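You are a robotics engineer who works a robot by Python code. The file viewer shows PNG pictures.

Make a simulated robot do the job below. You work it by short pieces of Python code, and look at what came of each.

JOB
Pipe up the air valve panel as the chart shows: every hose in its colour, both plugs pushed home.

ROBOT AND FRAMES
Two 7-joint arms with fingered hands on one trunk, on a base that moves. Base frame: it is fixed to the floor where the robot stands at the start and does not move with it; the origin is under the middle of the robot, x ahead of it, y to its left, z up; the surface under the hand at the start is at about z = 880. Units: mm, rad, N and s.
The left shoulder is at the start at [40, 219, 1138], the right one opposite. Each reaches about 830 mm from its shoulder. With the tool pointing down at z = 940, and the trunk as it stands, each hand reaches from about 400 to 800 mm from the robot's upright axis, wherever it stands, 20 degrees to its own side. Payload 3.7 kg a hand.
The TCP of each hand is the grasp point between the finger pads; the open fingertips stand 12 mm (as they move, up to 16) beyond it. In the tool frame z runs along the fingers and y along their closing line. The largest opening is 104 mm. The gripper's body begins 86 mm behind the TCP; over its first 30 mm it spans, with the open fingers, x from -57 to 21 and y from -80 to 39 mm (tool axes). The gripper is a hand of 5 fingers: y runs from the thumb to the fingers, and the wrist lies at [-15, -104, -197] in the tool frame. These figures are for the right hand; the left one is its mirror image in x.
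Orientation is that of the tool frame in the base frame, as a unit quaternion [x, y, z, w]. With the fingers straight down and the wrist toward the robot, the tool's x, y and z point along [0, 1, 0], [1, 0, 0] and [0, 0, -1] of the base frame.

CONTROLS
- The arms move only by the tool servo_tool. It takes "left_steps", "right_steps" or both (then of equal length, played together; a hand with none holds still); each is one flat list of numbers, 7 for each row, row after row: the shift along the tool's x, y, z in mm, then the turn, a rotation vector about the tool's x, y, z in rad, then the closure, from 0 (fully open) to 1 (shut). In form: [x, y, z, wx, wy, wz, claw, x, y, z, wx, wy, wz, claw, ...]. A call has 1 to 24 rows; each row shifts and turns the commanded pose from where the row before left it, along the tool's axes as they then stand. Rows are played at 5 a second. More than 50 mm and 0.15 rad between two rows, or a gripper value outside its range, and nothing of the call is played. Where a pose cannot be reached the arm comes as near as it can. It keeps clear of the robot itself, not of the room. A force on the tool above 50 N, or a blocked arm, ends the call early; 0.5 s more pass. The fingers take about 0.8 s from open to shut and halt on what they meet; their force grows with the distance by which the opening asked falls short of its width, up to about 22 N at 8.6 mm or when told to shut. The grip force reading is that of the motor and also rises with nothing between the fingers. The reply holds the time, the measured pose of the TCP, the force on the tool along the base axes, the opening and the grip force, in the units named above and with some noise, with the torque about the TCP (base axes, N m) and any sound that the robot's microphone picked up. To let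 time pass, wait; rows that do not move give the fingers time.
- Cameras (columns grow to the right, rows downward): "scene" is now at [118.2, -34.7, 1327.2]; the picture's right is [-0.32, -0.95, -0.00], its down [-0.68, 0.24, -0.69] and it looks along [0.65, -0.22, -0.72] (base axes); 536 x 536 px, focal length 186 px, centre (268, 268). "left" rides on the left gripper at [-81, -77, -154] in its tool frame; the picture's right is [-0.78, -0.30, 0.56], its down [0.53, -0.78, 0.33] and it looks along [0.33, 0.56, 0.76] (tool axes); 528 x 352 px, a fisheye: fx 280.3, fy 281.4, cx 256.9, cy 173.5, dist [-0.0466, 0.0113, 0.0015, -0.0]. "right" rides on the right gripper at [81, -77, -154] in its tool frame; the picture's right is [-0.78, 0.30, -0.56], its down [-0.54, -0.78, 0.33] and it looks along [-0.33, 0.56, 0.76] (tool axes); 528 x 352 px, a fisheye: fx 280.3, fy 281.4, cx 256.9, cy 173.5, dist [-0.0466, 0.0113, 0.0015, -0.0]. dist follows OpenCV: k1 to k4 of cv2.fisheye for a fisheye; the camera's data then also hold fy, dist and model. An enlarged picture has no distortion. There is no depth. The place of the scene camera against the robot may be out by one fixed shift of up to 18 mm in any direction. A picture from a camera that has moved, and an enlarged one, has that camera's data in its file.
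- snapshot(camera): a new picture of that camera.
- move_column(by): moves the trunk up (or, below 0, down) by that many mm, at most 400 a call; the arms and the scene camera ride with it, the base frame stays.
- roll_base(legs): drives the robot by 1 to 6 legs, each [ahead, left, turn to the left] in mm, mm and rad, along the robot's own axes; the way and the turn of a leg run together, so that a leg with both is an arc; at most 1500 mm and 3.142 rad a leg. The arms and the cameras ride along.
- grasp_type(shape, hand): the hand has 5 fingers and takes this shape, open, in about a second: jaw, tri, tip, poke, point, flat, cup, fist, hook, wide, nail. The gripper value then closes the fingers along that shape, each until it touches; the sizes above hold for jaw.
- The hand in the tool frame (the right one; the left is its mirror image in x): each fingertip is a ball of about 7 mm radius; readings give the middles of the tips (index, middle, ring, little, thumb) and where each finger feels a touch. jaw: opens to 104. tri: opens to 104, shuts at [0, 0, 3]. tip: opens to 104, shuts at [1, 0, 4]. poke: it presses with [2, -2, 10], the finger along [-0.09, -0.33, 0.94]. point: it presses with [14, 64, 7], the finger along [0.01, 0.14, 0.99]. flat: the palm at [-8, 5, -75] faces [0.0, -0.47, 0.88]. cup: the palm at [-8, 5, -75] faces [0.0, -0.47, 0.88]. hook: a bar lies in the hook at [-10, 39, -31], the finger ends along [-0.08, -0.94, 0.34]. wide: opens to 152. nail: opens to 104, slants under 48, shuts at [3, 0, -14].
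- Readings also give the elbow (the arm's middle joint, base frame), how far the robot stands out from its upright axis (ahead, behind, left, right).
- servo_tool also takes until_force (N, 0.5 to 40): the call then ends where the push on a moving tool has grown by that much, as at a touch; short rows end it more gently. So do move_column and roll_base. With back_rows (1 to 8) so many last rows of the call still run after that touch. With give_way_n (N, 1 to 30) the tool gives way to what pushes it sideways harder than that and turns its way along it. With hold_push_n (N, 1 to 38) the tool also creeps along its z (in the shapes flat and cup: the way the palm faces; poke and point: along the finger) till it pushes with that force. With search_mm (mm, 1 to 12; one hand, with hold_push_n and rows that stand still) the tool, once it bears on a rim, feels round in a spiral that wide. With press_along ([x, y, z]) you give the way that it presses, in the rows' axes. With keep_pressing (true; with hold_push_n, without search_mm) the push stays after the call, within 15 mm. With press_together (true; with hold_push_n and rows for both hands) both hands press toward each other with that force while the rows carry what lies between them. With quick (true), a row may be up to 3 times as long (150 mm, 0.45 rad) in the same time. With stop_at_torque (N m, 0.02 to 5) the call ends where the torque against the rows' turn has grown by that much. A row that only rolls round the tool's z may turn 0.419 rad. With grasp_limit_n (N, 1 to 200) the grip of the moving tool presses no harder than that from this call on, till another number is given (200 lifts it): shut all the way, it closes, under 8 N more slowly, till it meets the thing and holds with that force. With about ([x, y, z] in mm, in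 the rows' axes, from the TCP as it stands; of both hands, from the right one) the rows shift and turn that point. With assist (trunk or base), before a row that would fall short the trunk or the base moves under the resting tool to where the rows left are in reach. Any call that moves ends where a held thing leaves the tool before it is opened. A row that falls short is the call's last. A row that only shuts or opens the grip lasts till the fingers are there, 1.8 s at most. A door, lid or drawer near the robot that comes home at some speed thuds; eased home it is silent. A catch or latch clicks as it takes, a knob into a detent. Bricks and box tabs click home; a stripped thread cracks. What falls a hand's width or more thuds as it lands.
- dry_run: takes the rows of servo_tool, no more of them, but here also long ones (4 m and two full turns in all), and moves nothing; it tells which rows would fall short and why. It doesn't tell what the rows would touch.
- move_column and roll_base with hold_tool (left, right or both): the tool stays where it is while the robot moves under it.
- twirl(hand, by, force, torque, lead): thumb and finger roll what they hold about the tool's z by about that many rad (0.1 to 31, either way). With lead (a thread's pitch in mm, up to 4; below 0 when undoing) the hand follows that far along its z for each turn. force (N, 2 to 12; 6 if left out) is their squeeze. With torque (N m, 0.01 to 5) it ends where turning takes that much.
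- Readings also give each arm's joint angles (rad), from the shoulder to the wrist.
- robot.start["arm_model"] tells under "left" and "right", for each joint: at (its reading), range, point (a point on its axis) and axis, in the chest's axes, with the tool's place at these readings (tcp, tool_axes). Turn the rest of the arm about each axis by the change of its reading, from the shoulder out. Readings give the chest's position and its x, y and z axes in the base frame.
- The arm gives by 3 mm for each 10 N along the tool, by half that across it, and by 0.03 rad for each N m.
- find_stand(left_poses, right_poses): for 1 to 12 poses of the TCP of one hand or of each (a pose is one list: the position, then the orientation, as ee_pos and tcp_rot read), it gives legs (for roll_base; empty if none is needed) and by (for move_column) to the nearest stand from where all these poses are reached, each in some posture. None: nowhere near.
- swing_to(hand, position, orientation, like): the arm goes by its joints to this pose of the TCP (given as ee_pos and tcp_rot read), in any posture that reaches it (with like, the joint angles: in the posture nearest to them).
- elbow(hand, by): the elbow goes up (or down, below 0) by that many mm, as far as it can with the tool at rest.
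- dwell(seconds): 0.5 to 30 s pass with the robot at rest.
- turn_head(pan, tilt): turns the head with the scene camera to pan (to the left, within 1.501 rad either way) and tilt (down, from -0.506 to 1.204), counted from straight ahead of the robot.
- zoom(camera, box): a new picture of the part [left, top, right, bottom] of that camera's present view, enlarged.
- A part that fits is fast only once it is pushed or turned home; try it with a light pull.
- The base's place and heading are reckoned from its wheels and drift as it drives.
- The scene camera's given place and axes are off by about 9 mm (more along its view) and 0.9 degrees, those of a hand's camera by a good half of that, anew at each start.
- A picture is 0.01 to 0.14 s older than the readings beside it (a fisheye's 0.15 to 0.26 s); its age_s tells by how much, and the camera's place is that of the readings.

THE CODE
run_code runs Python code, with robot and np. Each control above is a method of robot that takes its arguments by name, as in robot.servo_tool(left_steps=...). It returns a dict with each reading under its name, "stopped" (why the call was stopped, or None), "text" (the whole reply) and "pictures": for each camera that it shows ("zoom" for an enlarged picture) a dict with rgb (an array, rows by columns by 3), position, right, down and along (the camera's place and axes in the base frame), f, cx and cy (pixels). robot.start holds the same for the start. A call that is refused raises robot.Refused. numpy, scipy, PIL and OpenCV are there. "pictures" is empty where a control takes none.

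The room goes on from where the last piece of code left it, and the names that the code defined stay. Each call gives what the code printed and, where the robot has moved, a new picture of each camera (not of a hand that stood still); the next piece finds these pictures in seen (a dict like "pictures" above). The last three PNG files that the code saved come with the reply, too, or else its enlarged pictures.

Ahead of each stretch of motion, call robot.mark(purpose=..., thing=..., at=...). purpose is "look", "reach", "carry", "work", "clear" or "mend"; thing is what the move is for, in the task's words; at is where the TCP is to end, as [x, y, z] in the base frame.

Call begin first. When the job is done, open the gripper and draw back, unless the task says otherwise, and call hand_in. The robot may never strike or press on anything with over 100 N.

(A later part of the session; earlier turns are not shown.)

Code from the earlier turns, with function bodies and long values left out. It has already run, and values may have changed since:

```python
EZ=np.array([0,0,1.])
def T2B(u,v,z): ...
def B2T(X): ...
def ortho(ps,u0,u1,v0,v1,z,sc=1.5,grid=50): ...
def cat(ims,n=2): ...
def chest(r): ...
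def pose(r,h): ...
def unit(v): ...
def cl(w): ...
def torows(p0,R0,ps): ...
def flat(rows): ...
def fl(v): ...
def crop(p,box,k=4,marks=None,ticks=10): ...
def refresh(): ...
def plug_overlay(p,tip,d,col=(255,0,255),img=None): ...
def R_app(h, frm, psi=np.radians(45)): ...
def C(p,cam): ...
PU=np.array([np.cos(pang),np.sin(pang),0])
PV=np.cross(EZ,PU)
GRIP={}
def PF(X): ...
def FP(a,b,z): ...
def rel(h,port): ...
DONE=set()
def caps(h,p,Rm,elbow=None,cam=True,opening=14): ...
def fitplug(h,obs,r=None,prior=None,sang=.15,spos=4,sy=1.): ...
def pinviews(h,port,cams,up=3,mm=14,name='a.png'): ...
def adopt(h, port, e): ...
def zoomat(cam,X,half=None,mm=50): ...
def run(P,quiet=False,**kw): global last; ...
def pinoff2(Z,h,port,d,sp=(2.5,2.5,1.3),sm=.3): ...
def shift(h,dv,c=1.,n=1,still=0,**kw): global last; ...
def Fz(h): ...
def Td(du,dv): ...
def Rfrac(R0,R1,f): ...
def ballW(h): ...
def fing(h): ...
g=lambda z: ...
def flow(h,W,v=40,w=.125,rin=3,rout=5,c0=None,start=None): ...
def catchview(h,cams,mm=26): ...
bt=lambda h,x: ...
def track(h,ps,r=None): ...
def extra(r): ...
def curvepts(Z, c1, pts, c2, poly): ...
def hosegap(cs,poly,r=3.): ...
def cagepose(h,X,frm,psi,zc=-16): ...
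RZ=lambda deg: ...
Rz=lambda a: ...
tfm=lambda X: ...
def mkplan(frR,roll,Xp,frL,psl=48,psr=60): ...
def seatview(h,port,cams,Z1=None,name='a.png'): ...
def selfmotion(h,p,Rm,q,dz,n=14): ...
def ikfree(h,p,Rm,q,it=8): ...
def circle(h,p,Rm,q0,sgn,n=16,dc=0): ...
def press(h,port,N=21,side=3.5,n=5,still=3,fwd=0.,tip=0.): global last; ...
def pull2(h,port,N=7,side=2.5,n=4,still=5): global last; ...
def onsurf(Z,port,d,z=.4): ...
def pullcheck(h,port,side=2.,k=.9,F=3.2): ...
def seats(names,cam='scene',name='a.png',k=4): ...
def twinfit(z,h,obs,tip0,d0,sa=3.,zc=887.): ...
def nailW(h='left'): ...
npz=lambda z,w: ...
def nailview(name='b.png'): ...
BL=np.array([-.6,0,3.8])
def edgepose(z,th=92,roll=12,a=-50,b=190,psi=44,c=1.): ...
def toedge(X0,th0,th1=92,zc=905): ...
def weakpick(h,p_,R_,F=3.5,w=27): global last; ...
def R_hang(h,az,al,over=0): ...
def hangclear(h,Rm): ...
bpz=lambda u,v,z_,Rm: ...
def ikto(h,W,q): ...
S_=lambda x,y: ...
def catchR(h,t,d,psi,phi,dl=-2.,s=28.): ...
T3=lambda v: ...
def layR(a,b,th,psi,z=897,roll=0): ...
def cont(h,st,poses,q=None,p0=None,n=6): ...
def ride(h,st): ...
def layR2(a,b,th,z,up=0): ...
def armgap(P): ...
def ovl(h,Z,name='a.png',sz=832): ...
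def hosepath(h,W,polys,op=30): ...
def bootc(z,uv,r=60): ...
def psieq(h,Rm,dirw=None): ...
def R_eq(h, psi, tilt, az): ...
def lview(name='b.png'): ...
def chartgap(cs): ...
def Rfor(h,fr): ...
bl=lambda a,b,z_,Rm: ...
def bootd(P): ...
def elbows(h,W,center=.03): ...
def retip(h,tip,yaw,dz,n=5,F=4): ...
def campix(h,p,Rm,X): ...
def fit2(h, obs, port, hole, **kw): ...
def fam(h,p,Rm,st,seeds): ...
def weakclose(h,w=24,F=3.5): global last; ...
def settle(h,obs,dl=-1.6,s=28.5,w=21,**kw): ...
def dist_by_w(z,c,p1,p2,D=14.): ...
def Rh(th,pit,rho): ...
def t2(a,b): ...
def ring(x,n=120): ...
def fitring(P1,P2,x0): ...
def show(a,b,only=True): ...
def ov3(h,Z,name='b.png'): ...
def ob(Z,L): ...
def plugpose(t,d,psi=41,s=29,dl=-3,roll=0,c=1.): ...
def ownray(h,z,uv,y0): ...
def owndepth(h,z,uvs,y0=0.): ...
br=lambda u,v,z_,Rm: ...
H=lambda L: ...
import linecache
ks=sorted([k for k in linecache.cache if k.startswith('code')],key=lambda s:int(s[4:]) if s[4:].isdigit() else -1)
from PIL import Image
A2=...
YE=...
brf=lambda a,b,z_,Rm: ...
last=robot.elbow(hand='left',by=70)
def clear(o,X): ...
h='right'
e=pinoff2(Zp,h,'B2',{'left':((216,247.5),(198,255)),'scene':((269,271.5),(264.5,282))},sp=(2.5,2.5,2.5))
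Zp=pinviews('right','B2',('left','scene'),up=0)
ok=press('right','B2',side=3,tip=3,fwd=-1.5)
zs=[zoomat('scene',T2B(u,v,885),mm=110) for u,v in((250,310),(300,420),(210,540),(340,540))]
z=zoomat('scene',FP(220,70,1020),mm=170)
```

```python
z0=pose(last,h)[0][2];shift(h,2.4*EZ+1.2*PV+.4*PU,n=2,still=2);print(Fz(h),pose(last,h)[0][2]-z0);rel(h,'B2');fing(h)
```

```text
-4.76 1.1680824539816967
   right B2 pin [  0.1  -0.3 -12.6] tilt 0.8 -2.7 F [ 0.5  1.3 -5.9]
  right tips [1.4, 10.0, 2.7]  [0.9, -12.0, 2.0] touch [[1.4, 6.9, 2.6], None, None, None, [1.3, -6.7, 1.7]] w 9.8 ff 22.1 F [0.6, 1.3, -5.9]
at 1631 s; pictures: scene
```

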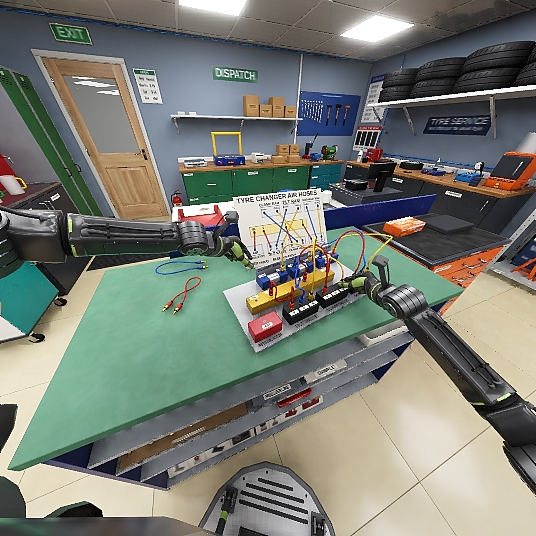

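```python
DONE.add('B2');h='right';Rwait=R_app(h,50,np.radians(41));pw=T2B(610,0,1070)
robot.mark(purpose='clear',thing='yellow plug in B2',at=fl(pw))
shift(h,-4.5*EZ,c=1.,n=1,still=1);print(Fz(h));shift(h,0*EZ,c=cl(21),n=1,still=1);pp,RR=pose(last,h);n_=unit(RR[:,2]*[1,1,0])
W=flow(h,[(pp+7*EZ-15*n_,RR,cl(22)),(pp+35*EZ-62*n_,Rfrac(RR,Rwait,.15),cl(26)),(FP(225,-115,1040),Rfrac(RR,Rwait,.6),cl(30)),(pw,Rwait,cl(32))],v=30,rin=2,rout=4);track(h,W);hosepath(h,W,[A2,YE],op=24)
run({h:W});seats(['B2','P2','B1','P3','PULL1','PUSH2','PULL2','M2'],name='c.png')
hits=[int(k[4:]) for k in ks if "'nail'" in ''.join(linecache.cache[k][2])];print(hits)
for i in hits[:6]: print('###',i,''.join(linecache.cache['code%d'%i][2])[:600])
```

```text
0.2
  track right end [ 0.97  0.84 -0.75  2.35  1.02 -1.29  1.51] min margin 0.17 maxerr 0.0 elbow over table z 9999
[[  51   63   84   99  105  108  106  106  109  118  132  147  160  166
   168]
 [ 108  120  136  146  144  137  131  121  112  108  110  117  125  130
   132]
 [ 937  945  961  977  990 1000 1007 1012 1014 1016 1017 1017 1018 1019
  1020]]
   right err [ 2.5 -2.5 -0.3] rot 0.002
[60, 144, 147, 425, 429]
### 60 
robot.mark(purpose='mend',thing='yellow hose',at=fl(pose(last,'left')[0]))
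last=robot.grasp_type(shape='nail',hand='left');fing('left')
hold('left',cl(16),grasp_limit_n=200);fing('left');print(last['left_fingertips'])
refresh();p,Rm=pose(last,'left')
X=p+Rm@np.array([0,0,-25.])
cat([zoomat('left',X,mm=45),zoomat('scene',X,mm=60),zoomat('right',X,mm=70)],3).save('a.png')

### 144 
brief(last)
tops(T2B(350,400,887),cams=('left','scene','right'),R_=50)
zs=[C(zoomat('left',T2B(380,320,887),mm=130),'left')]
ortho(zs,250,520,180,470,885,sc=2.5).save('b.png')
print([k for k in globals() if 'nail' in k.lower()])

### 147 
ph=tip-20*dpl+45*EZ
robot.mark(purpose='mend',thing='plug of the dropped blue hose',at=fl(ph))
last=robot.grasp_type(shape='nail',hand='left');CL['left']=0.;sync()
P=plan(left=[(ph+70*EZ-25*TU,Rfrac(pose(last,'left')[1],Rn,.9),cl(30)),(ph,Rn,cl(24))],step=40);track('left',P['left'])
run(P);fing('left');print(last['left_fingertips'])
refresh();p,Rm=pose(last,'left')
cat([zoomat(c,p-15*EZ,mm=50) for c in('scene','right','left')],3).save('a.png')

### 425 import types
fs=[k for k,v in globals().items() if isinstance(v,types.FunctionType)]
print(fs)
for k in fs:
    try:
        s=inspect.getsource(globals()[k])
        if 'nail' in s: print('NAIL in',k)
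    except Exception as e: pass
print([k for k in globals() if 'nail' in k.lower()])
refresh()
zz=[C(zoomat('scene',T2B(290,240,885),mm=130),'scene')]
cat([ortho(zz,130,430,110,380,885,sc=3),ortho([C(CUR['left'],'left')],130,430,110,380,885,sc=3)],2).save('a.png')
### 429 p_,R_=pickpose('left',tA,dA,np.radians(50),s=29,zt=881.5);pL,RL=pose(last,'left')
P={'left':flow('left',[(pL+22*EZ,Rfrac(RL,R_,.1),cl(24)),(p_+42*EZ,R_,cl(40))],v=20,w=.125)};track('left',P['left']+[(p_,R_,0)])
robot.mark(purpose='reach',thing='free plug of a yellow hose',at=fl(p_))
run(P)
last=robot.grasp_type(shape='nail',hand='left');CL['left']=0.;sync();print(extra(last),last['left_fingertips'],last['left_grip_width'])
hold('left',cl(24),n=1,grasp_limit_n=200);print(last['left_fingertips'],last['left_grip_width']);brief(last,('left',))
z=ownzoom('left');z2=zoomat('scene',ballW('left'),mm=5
at 1637 s; pictures: scene, right, c.png
```

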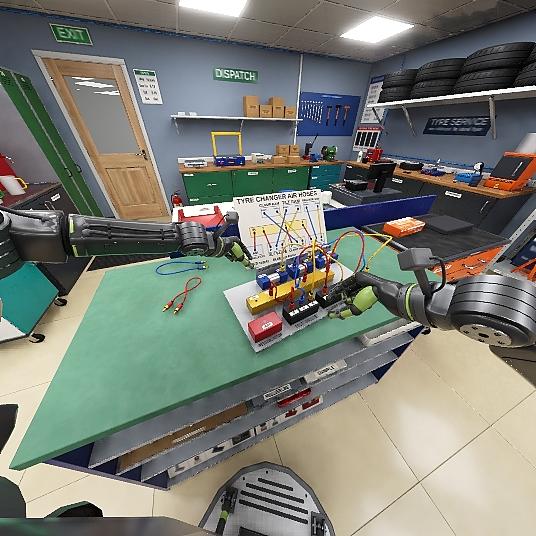

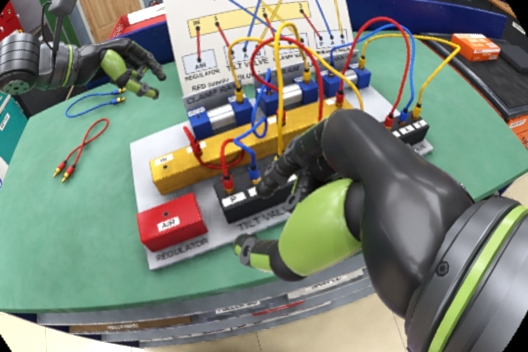

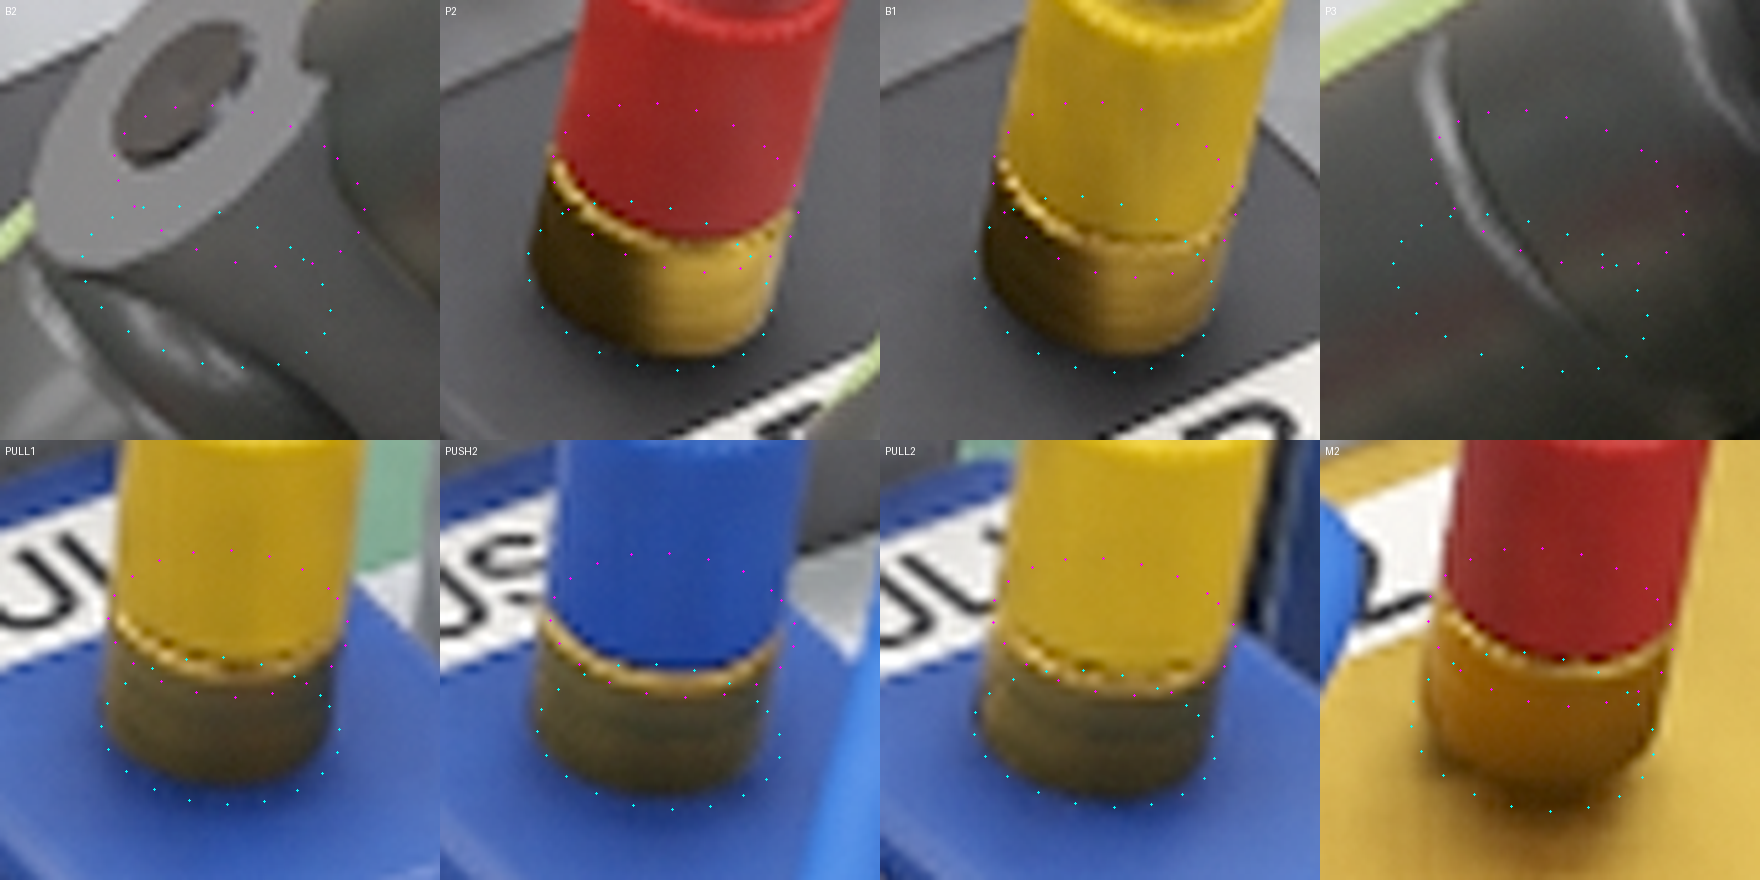

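```python
seats(['B2','P2','M3','P3'],cam='right',name='c.png')
h='left';c,Cm=chest(last);print(np.round(last['left_joint angles'],2))
tB=T2B(380,491,887.5);dB=Td(np.cos(np.radians(-5)),np.sin(np.radians(-5)))
def revpose(t,d,lean=33,s=30,z=890.,c_=1.):
    d=unit(np.array([d[0],d[1],0]));y=np.cross(EZ,d);zt=np.sin(np.radians(lean))*d-np.cos(np.radians(lean))*EZ;Rm=np.c_[np.cross(y,zt),y,zt]
    X=np.array(t)-s*d;X[2]=z;return (X-Rm@BL,Rm,c_)
for lean in(33,20):
    pk=revpose(tB,dB,lean);print(lean,cont(h,(c,Cm),[(T2B(400,400,1030),Rfrac(pose(last,h)[1],pk[1],.6)),(pk[0]+40*EZ,pk[1]),pk[:2]]),[round(min(a[2],b[2])-r) for a,b,r in caps(h,*pk[:2],opening=24)])
Xb=tB-25*dB;Zb={k:zoomat(k,Xb,mm=45) for k in('scene','left')}
cat([crop(g(dict(z,rgb=np.array(plug_overlay(C(z,k),tB,dB,col=(0,255,255))))),(60,40,460,480),2,ticks=20) for k,z in Zb.items()],2).save('a.png')
```

```text
[ 2.   0.8 -2.2  1.7  1.1 -0.5  1.8]
33 ([0.62, 0.74, 0.65], array([ 1.1,  0.7, -0.8,  0.7,  1.3, -0.8,  0.3])) [882, 901, 918, 882, 901, 922, 912, 908, 908, 915, 908, 907, 938, 957, 968, 1058, 1047]
20 ([0.61, 0.76, 0.7], array([ 1.1,  0.7, -0.9,  0.7,  1.1, -0.8,  0.5])) [882, 904, 923, 882, 903, 927, 919, 919, 923, 922, 919, 922, 956, 968, 987, 1057, 1063]
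at 1637 s; pictures: c.png, a.png
```

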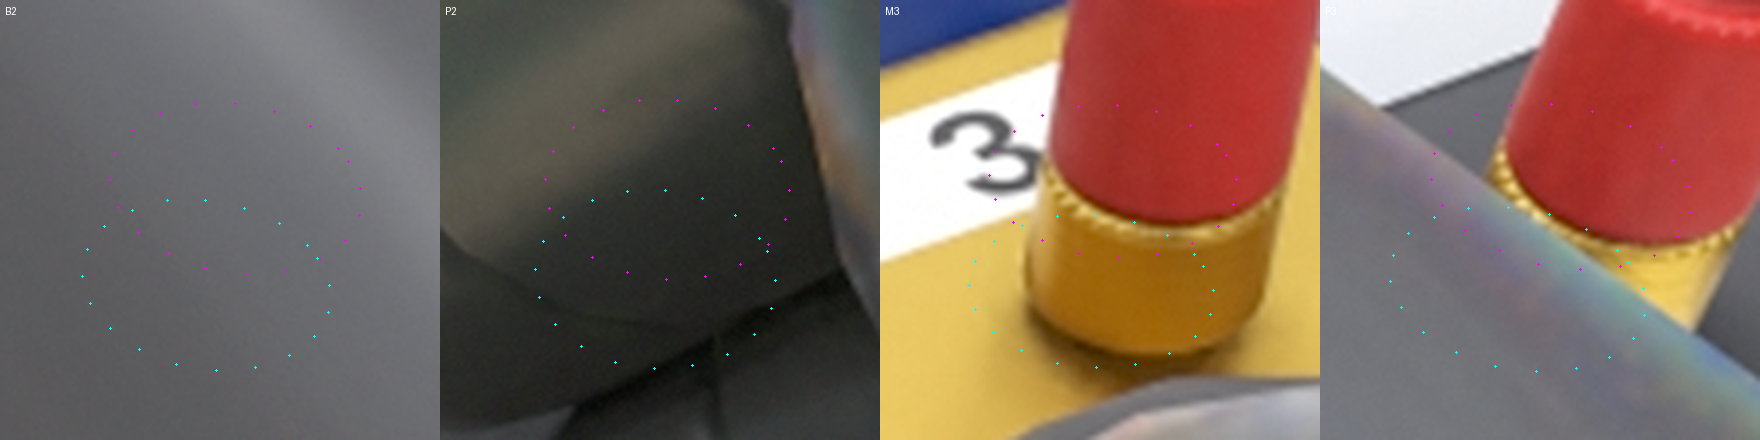

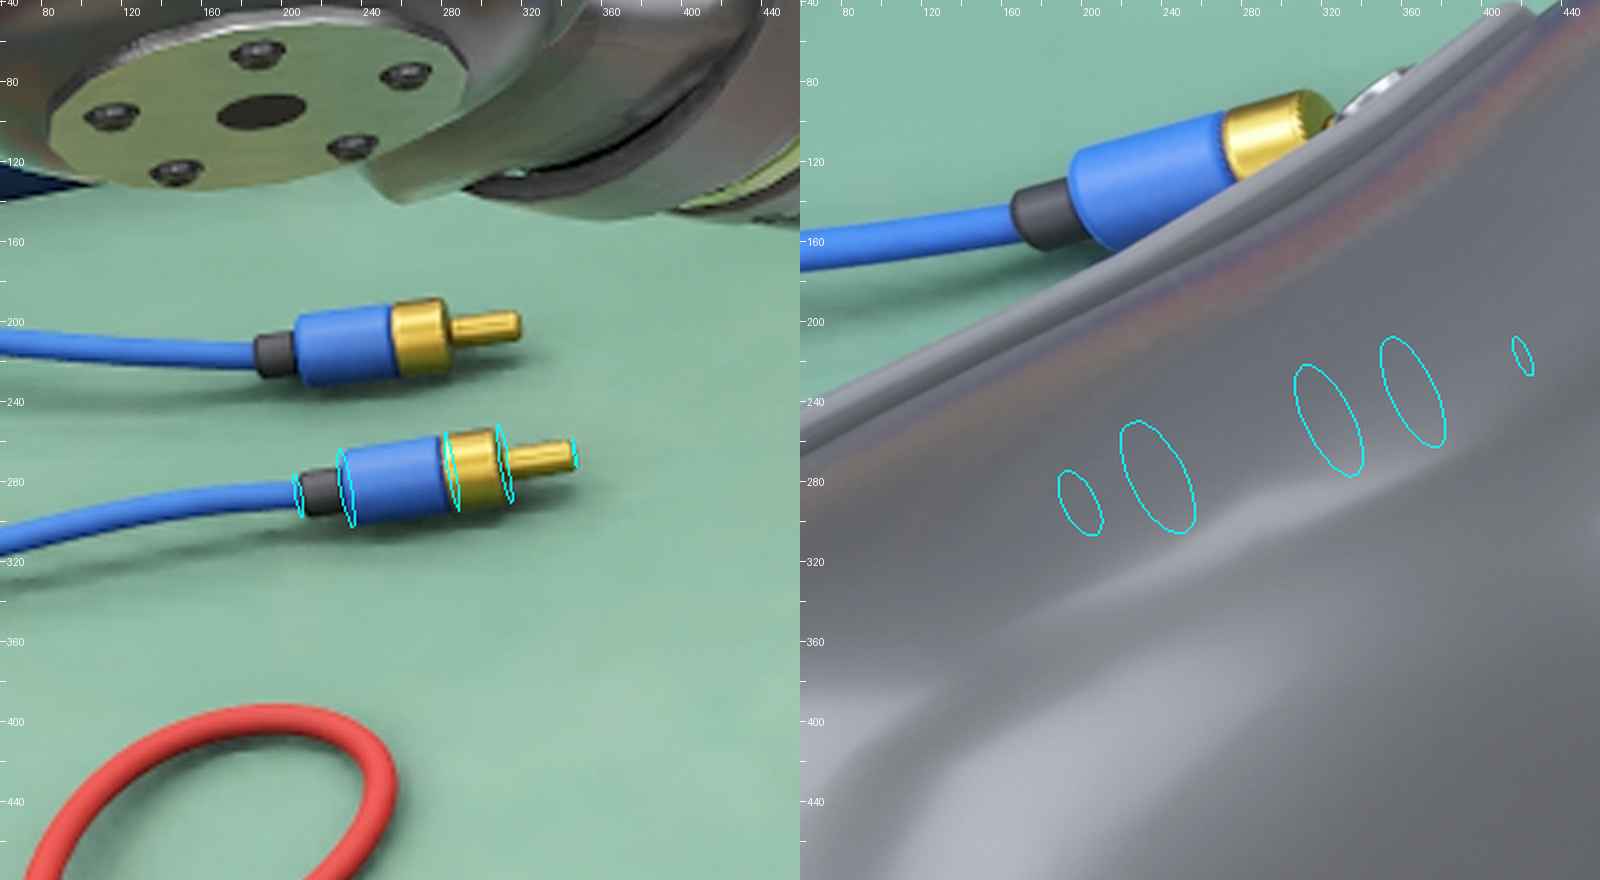

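```python
pk=revpose(tB,dB,42);pp,RR=pose(last,h);print([round(min(a[2],b[2])-r) for a,b,r in caps(h,*pk[:2],opening=24)])
W=flow(h,[(T2B(425,305,1015),Rfrac(RR,pk[1],.35),cl(28)),(T2B(365,420,975),Rfrac(RR,pk[1],.8),cl(26)),(pk[0]+22*EZ,pk[1],cl(23))],v=32,rin=2,rout=5);track(h,W);elbows(h,W,0.);print(cont(h,(c,Cm),[x[:2] for x in W[2::3]]+[pk[:2]],n=2))
d_=dry=robot.dry_run(left_steps=flat(torows(pp,RR,W+[pk])));print(dry['text'][:300])
```

```text
[882, 899, 913, 881, 898, 917, 906, 900, 896, 909, 900, 895, 923, 946, 952, 1053, 1031]
  track left end [ 1.28  0.83 -1.47  0.68  2.2  -0.55  0.14] min margin 0.43 maxerr 0.0 elbow over table z 1117
[[  87   19   25   61  100]
 [ 126  100  105  126  134]
 [1252 1240 1228 1170 1132]]
([0.62, 0.78, 1.07, 0.76, 0.58], array([ 1.1,  0.7, -0.8,  0.6,  1.7, -0.7,  0.2]))
every row is in reach
left fingertips at the last pose, as now bent (base frame): [[783.0, -15.0, 890.0], [736.0, -28.0, 922.0], [719.0, -26.0, 918.0], [706.0, -23.0, 915.0], [769.0, -58.0, 891.0]]
at 1637 s; pictures: scene
```

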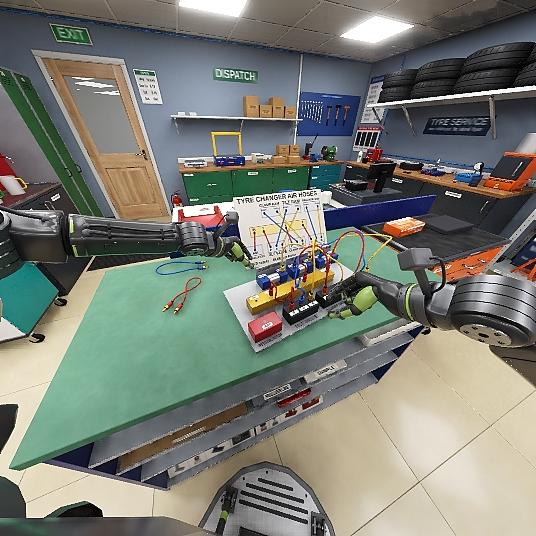

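```python
robot.mark(purpose='reach',thing='blue hose for clamp valve A to clamp ram PUSH',at=fl(pk[0]))
run({h:W});fing(h);print(B2T(np.array(last['left_elbow'])),np.round(last['left_joint angles'],2));refresh()
Xb=tB-25*dB;Zb={k:zoomat(k,Xb,mm=36) for k in('scene','right','left')}
cat([crop(g(dict(z,rgb=np.array(plug_overlay(C(z,k),tB,dB,col=(0,255,255))))),(100,40,420,480),2,ticks=20) for k,z in Zb.items()],3).save('a.png')
```

```text
left err [0.1 0.4 0.7] rot 0.005
  left tips [0.4, 19.7, 3.7]  [0.2, -19.9, 2.0] touch None w 25.0 ff 0.0 F [0.3, 0.1, -1.2]
[ 101.1  129.8 1127.3] [ 1.3  0.8 -1.6  0.7  2.3 -0.5  0.1]
at 1641 s; pictures: scene, left, a.png
```

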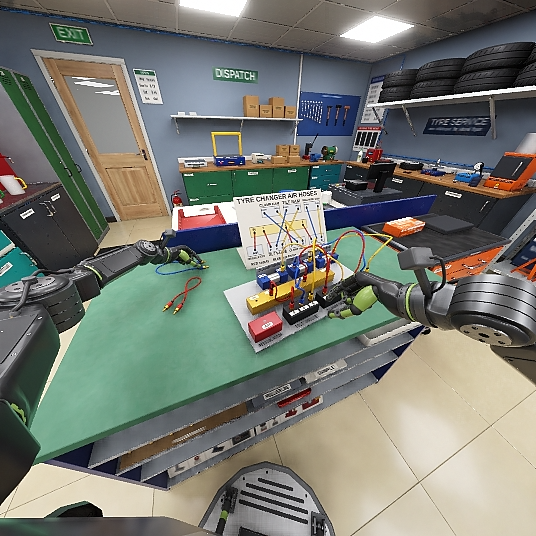

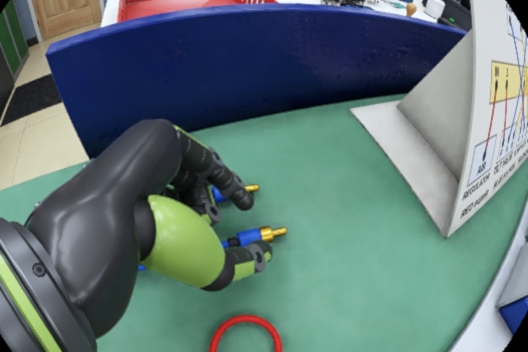

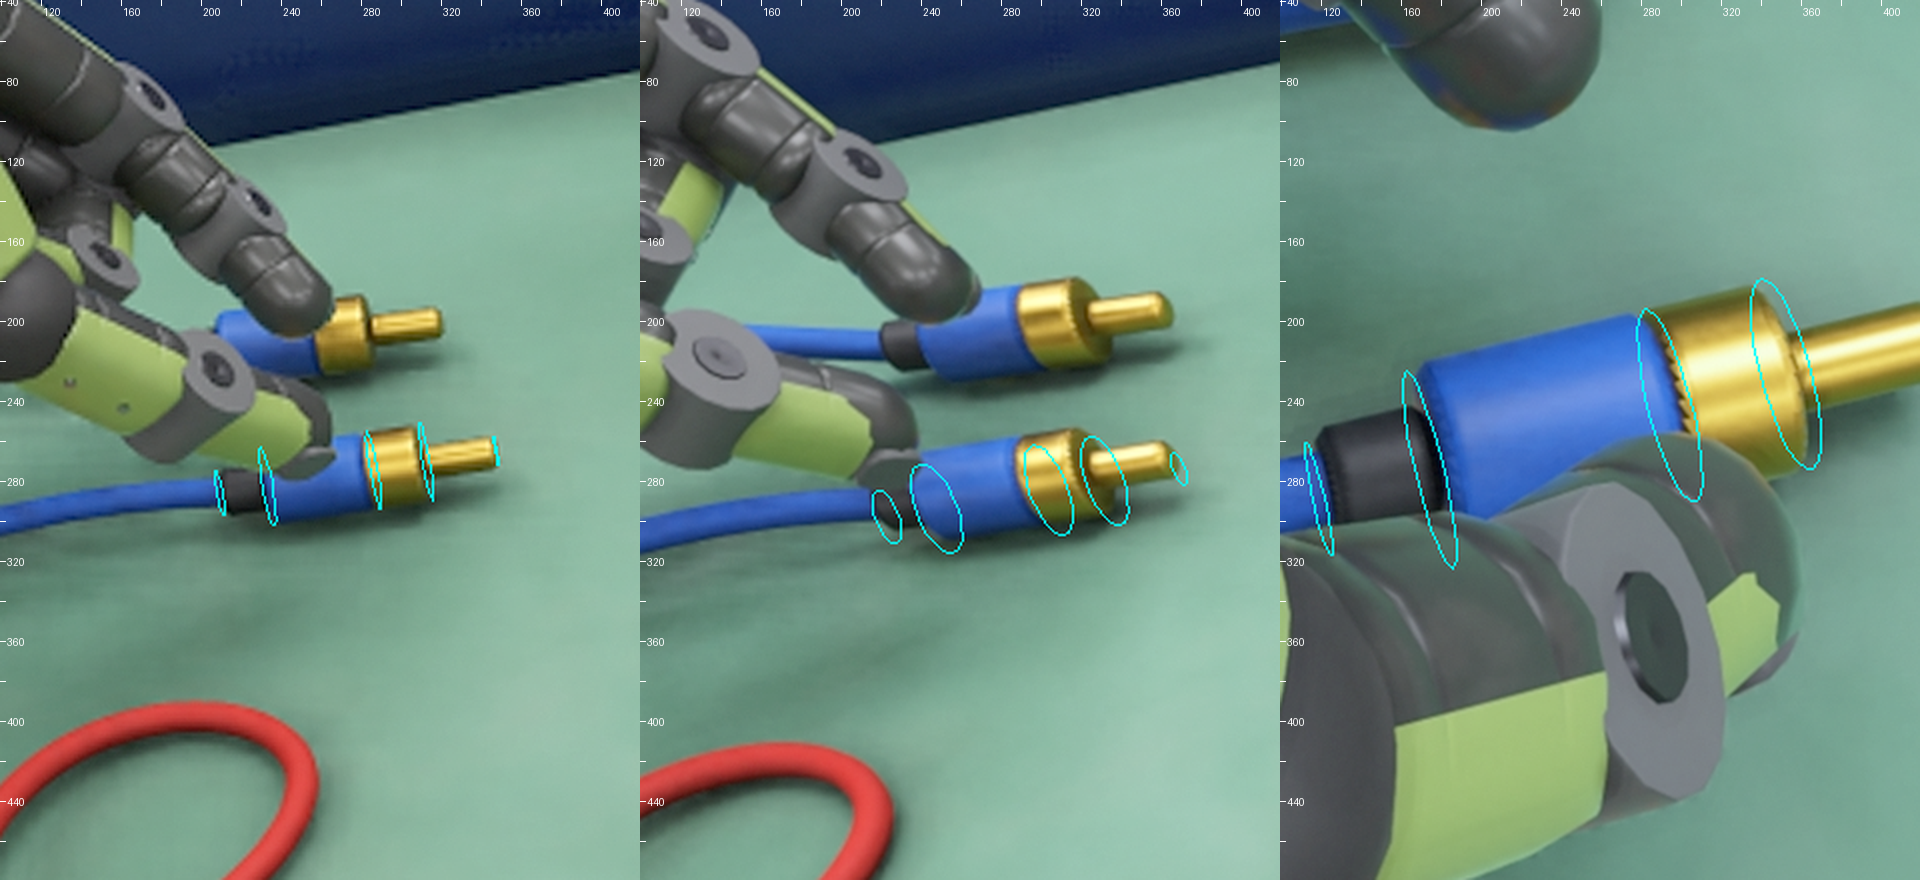

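```python
pk=revpose(tB,dB,42,s=31.5,z=889.5)
run({h:[(pk[0]+u*EZ,pk[1],cl(22)) for u in(15,9,5,2,0,-1)]},until_force=2.5);fing(h);print(B2T(ballW(h)))
pp,RR=pose(last,h);GRIP[h]=(RR.T@(tB-pp),RR.T@dB)
weakclose(h,w=22);Z=catchview(h,('scene','left'))
```

```text
left err [ 0.3 -1.4  1.7] rot 0.006
  left tips [0.3, 17.9, 3.7]  [0.3, -19.5, 2.6] touch [None, None, None, None, [6.5, -21.0, 11.9]] w 21.3 ff 0.0 F [0.8, -0.2, 0.0]
[349.1 492.4 890.2]
[] [349.3 493.3 889.2] 2.36 [None, None, None, None, [4.9, -20.1, 12.3]]
[] [348.2 492.  888.7]
  left tips [-0.5, 10.4, 4.2]  [-1.5, -13.0, 3.0] touch [[0.2, 5.8, 3.9], None, None, None, [2.4, -11.0, 7.8]] w 9.4 ff 3.6 F [-0.5, 0.1, 3.6]
  left tips [-0.5, 10.4, 4.2]  [-1.5, -13.0, 3.0] touch [[0.2, 5.8, 3.9], None, None, None, [2.4, -11.0, 7.8]] w 9.4 ff 3.6 F [-0.5, 0.1, 3.6]
at 1645 s; pictures: scene, left, a.png
```

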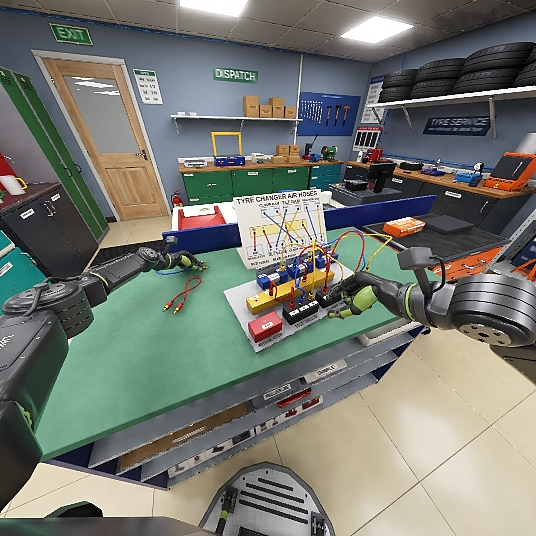

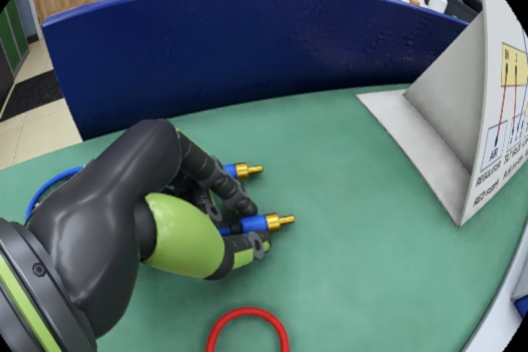

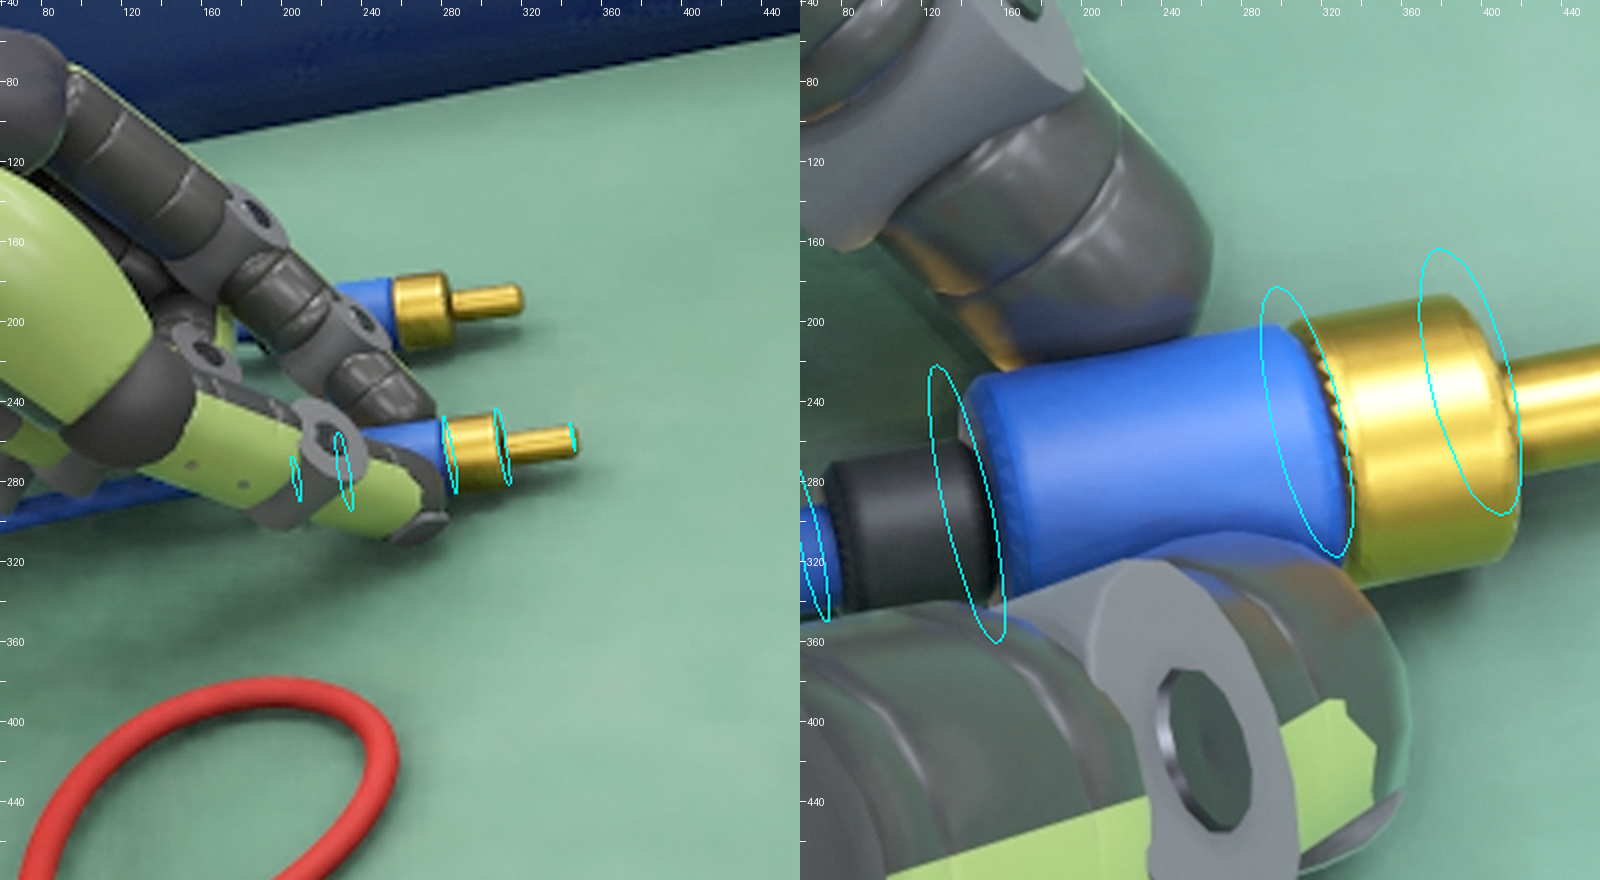

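```python
fitplug(h,[(Z['left'],'left',47,(80,310)),(Z['left'],'left',40,(152,296)),(Z['left'],'left',22.5,(316,268)),(Z['scene'],'scene',0,(348,260))],sy=1,spos=3,sang=.1)
t_,d_=GRIP[h];nn=unit(np.cross([0,1.,0],d_));nn*=np.sign(nn[2]);print('depth',(t_-BL)@nn,'s',(t_-BL)@d_)
pp,RR=pose(last,h);c,Cm=chest(last)
def revR(th,lean): return revpose(np.zeros(3),Td(np.cos(np.radians(th)),np.sin(np.radians(th))),lean)[1]
RE=revR(12,48)
Wp=[(pp+12*EZ,RR,1.),bpz(368,482,945,revR(-8,44)),bpz(392,432,995,revR(-14,50)),bpz(398,340,1000,revR(-12,52)),bpz(408,245,960,revR(0,50)),bl(-70,92,915,RE),bl(-68.5,86,901,RE)]
W=flow(h,Wp,v=22,w=.1,rin=3,rout=5);print(len(W));track(h,W);elbows(h,W,0.);print([round(min(a[2],b[2])-r) for a,b,r in caps(h,*Wp[-1][:2])]);print(PF(Wp[-1][0]+RE@t_))
```

```text
left tip [-23.6  -2.9  25.6] centre [-1.8 -1.4  5.1] y0 -1.9 psi -46.7 side -2.8 res/sigma [-0.1  0.3 -0.2  0.4  0.3 -0.   0.   0. ]
depth 0.16335002761380485 s 31.804289624977795
24
  track left end [ 0.84  1.14 -1.39  2.28 -0.   -1.12  2.56] min margin 0.22 maxerr 0.0 elbow over table z 1084
[[ 109   98   70   25  -10  -29  -16    7]
 [ 130  132  126  107   86   71   80   91]
 [1109 1133 1150 1161 1192 1170 1146 1124]]
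[893, 908, 920, 892, 907, 924, 913, 906, 899, 916, 905, 898, 923, 949, 950, 1058, 1029]
[-36.8  85.  903.5]
at 1645 s; pictures: none, as the robot has not moved
```

```python
robot.mark(purpose='carry',thing='blue plug to the plate edge, for a firm grip',at=fl(W[-1][0]))
run({h:W});fing(h);print(PF(ballW(h)),B2T(np.array(last['left_elbow'])),np.round(last['left_joint angles'],2));Z=catchview(h,('right','left'))
zs=[zoomat('right',T2B(u,v,885),mm=150) for u,v in((330,260),(300,470))];ortho([C(z,'right') for z in zs],120,500,120,620,886,sc=2).save('b.png')
```

```text
left err [-1.1 -0.3  0.3] rot 0.008
  left tips [-1.2, 7.7, 3.7]  [-2.3, -7.7, 1.7] touch [[3.3, 6.0, 8.8], None, None, None, [-1.8, -6.4, 8.5]] w 4.9 ff 3.9 F [-2.2, 0.4, 6.0]
[-69.6  85.7 901.3] [   5.2   86.1 1116.7] [ 1.1  1.1 -1.7  2.3 -0.  -1.1  2.7]
  left tips [-1.2, 7.7, 3.7]  [-2.3, -7.7, 1.7] touch [[3.3, 6.0, 8.8], None, None, None, [-1.8, -6.4, 8.5]] w 4.9 ff 3.9 F [-2.2, 0.4, 6.0]
at 1650 s; pictures: scene, left, a.png, b.png
```

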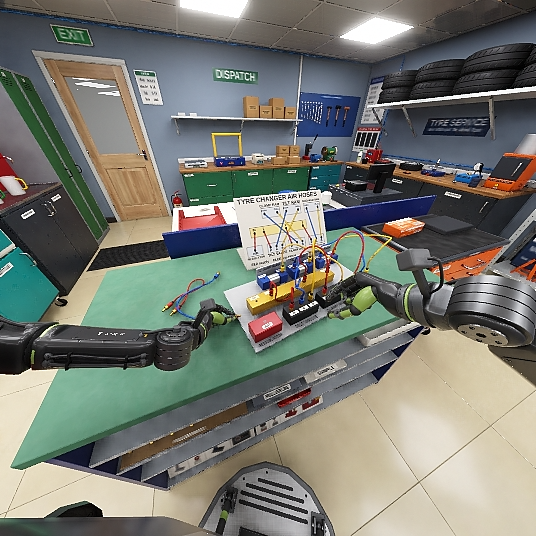

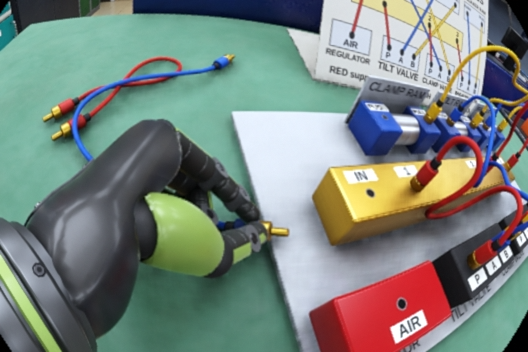

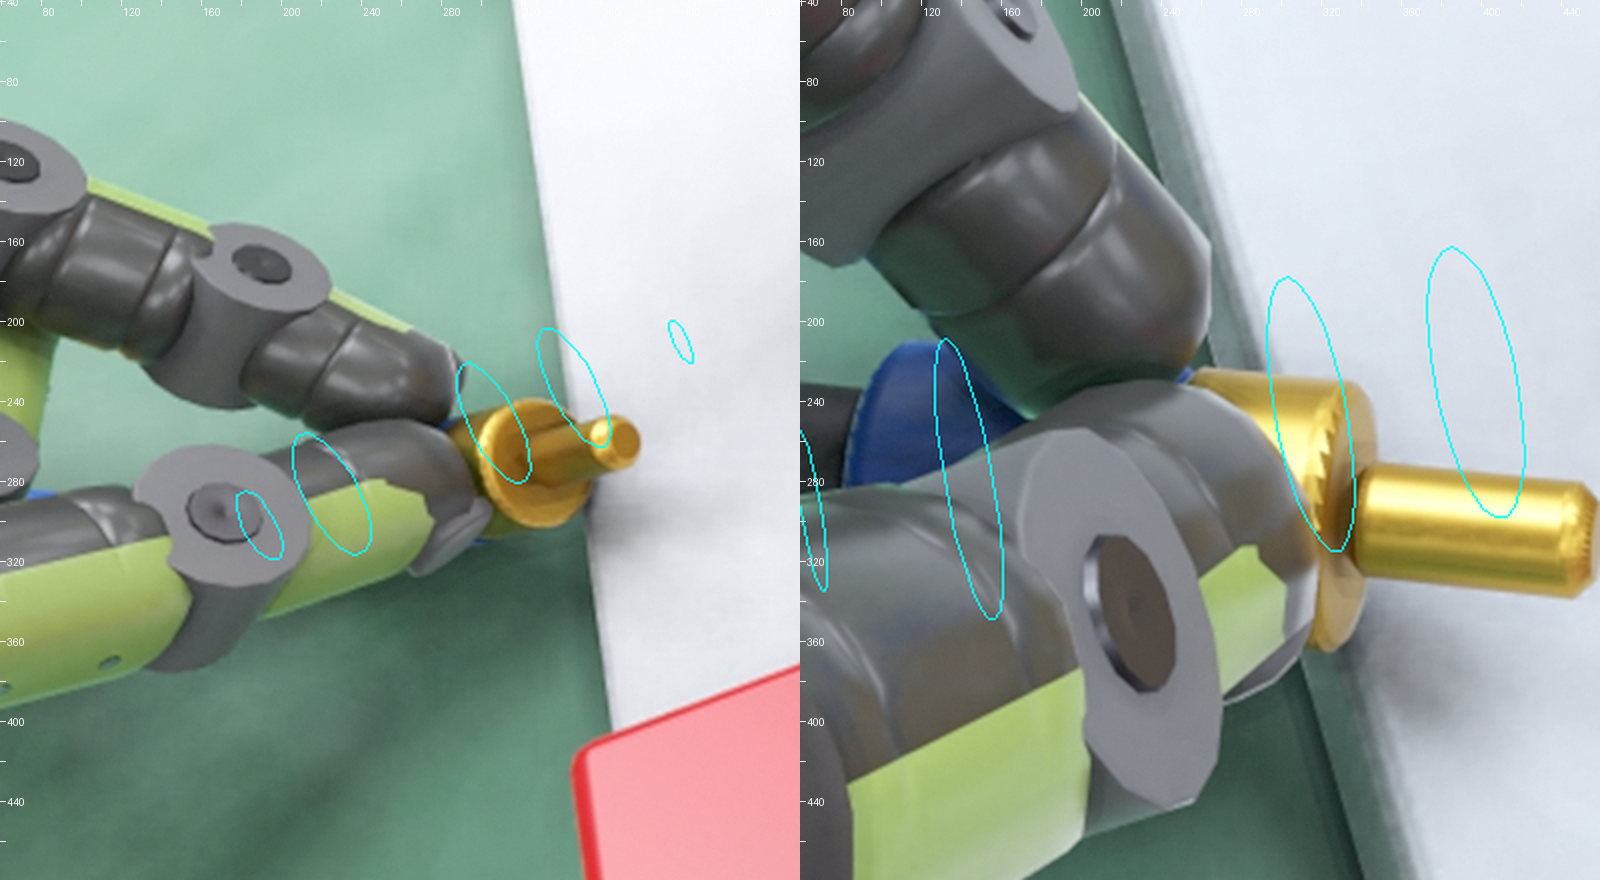

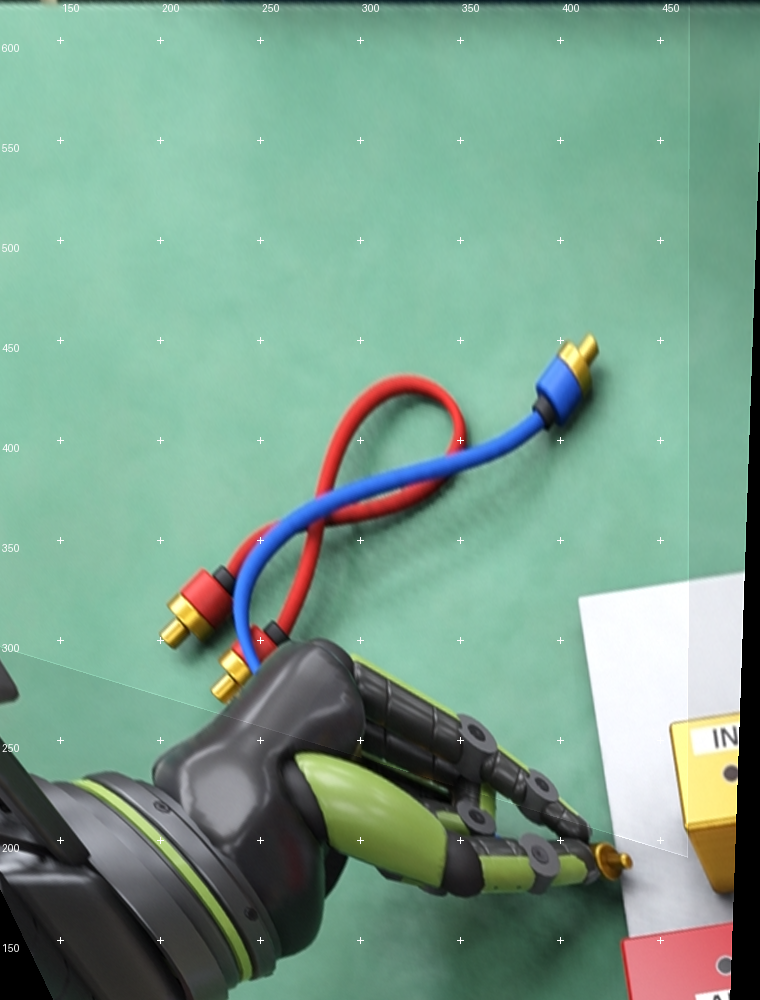

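```python
pp,RR=pose(last,h)
robot.mark(purpose='clear',thing='blue plug at the plate edge',at=fl(pp+60*EZ))
run({h:[(pp+3*EZ,RR,1.),(pp+9*EZ,RR,cl(14)),(pp+24*EZ,RR,cl(22)),(pp+45*EZ,RR,cl(24)),(pp+60*EZ,RR,cl(24))]},grasp_limit_n=200);refresh()
Xb=FP(-68,85,892);Zb={k:zoomat(k,Xb,mm=40) for k in('scene','right','left')}
cat([crop(g(Zb[k]),(100,40,420,480),2,ticks=20) for k in Zb],3).save('a.png')
```

```text
left err [ 1.6 -0.5 -2.9] rot 0.006
at 1652 s; pictures: scene, left, a.png
```

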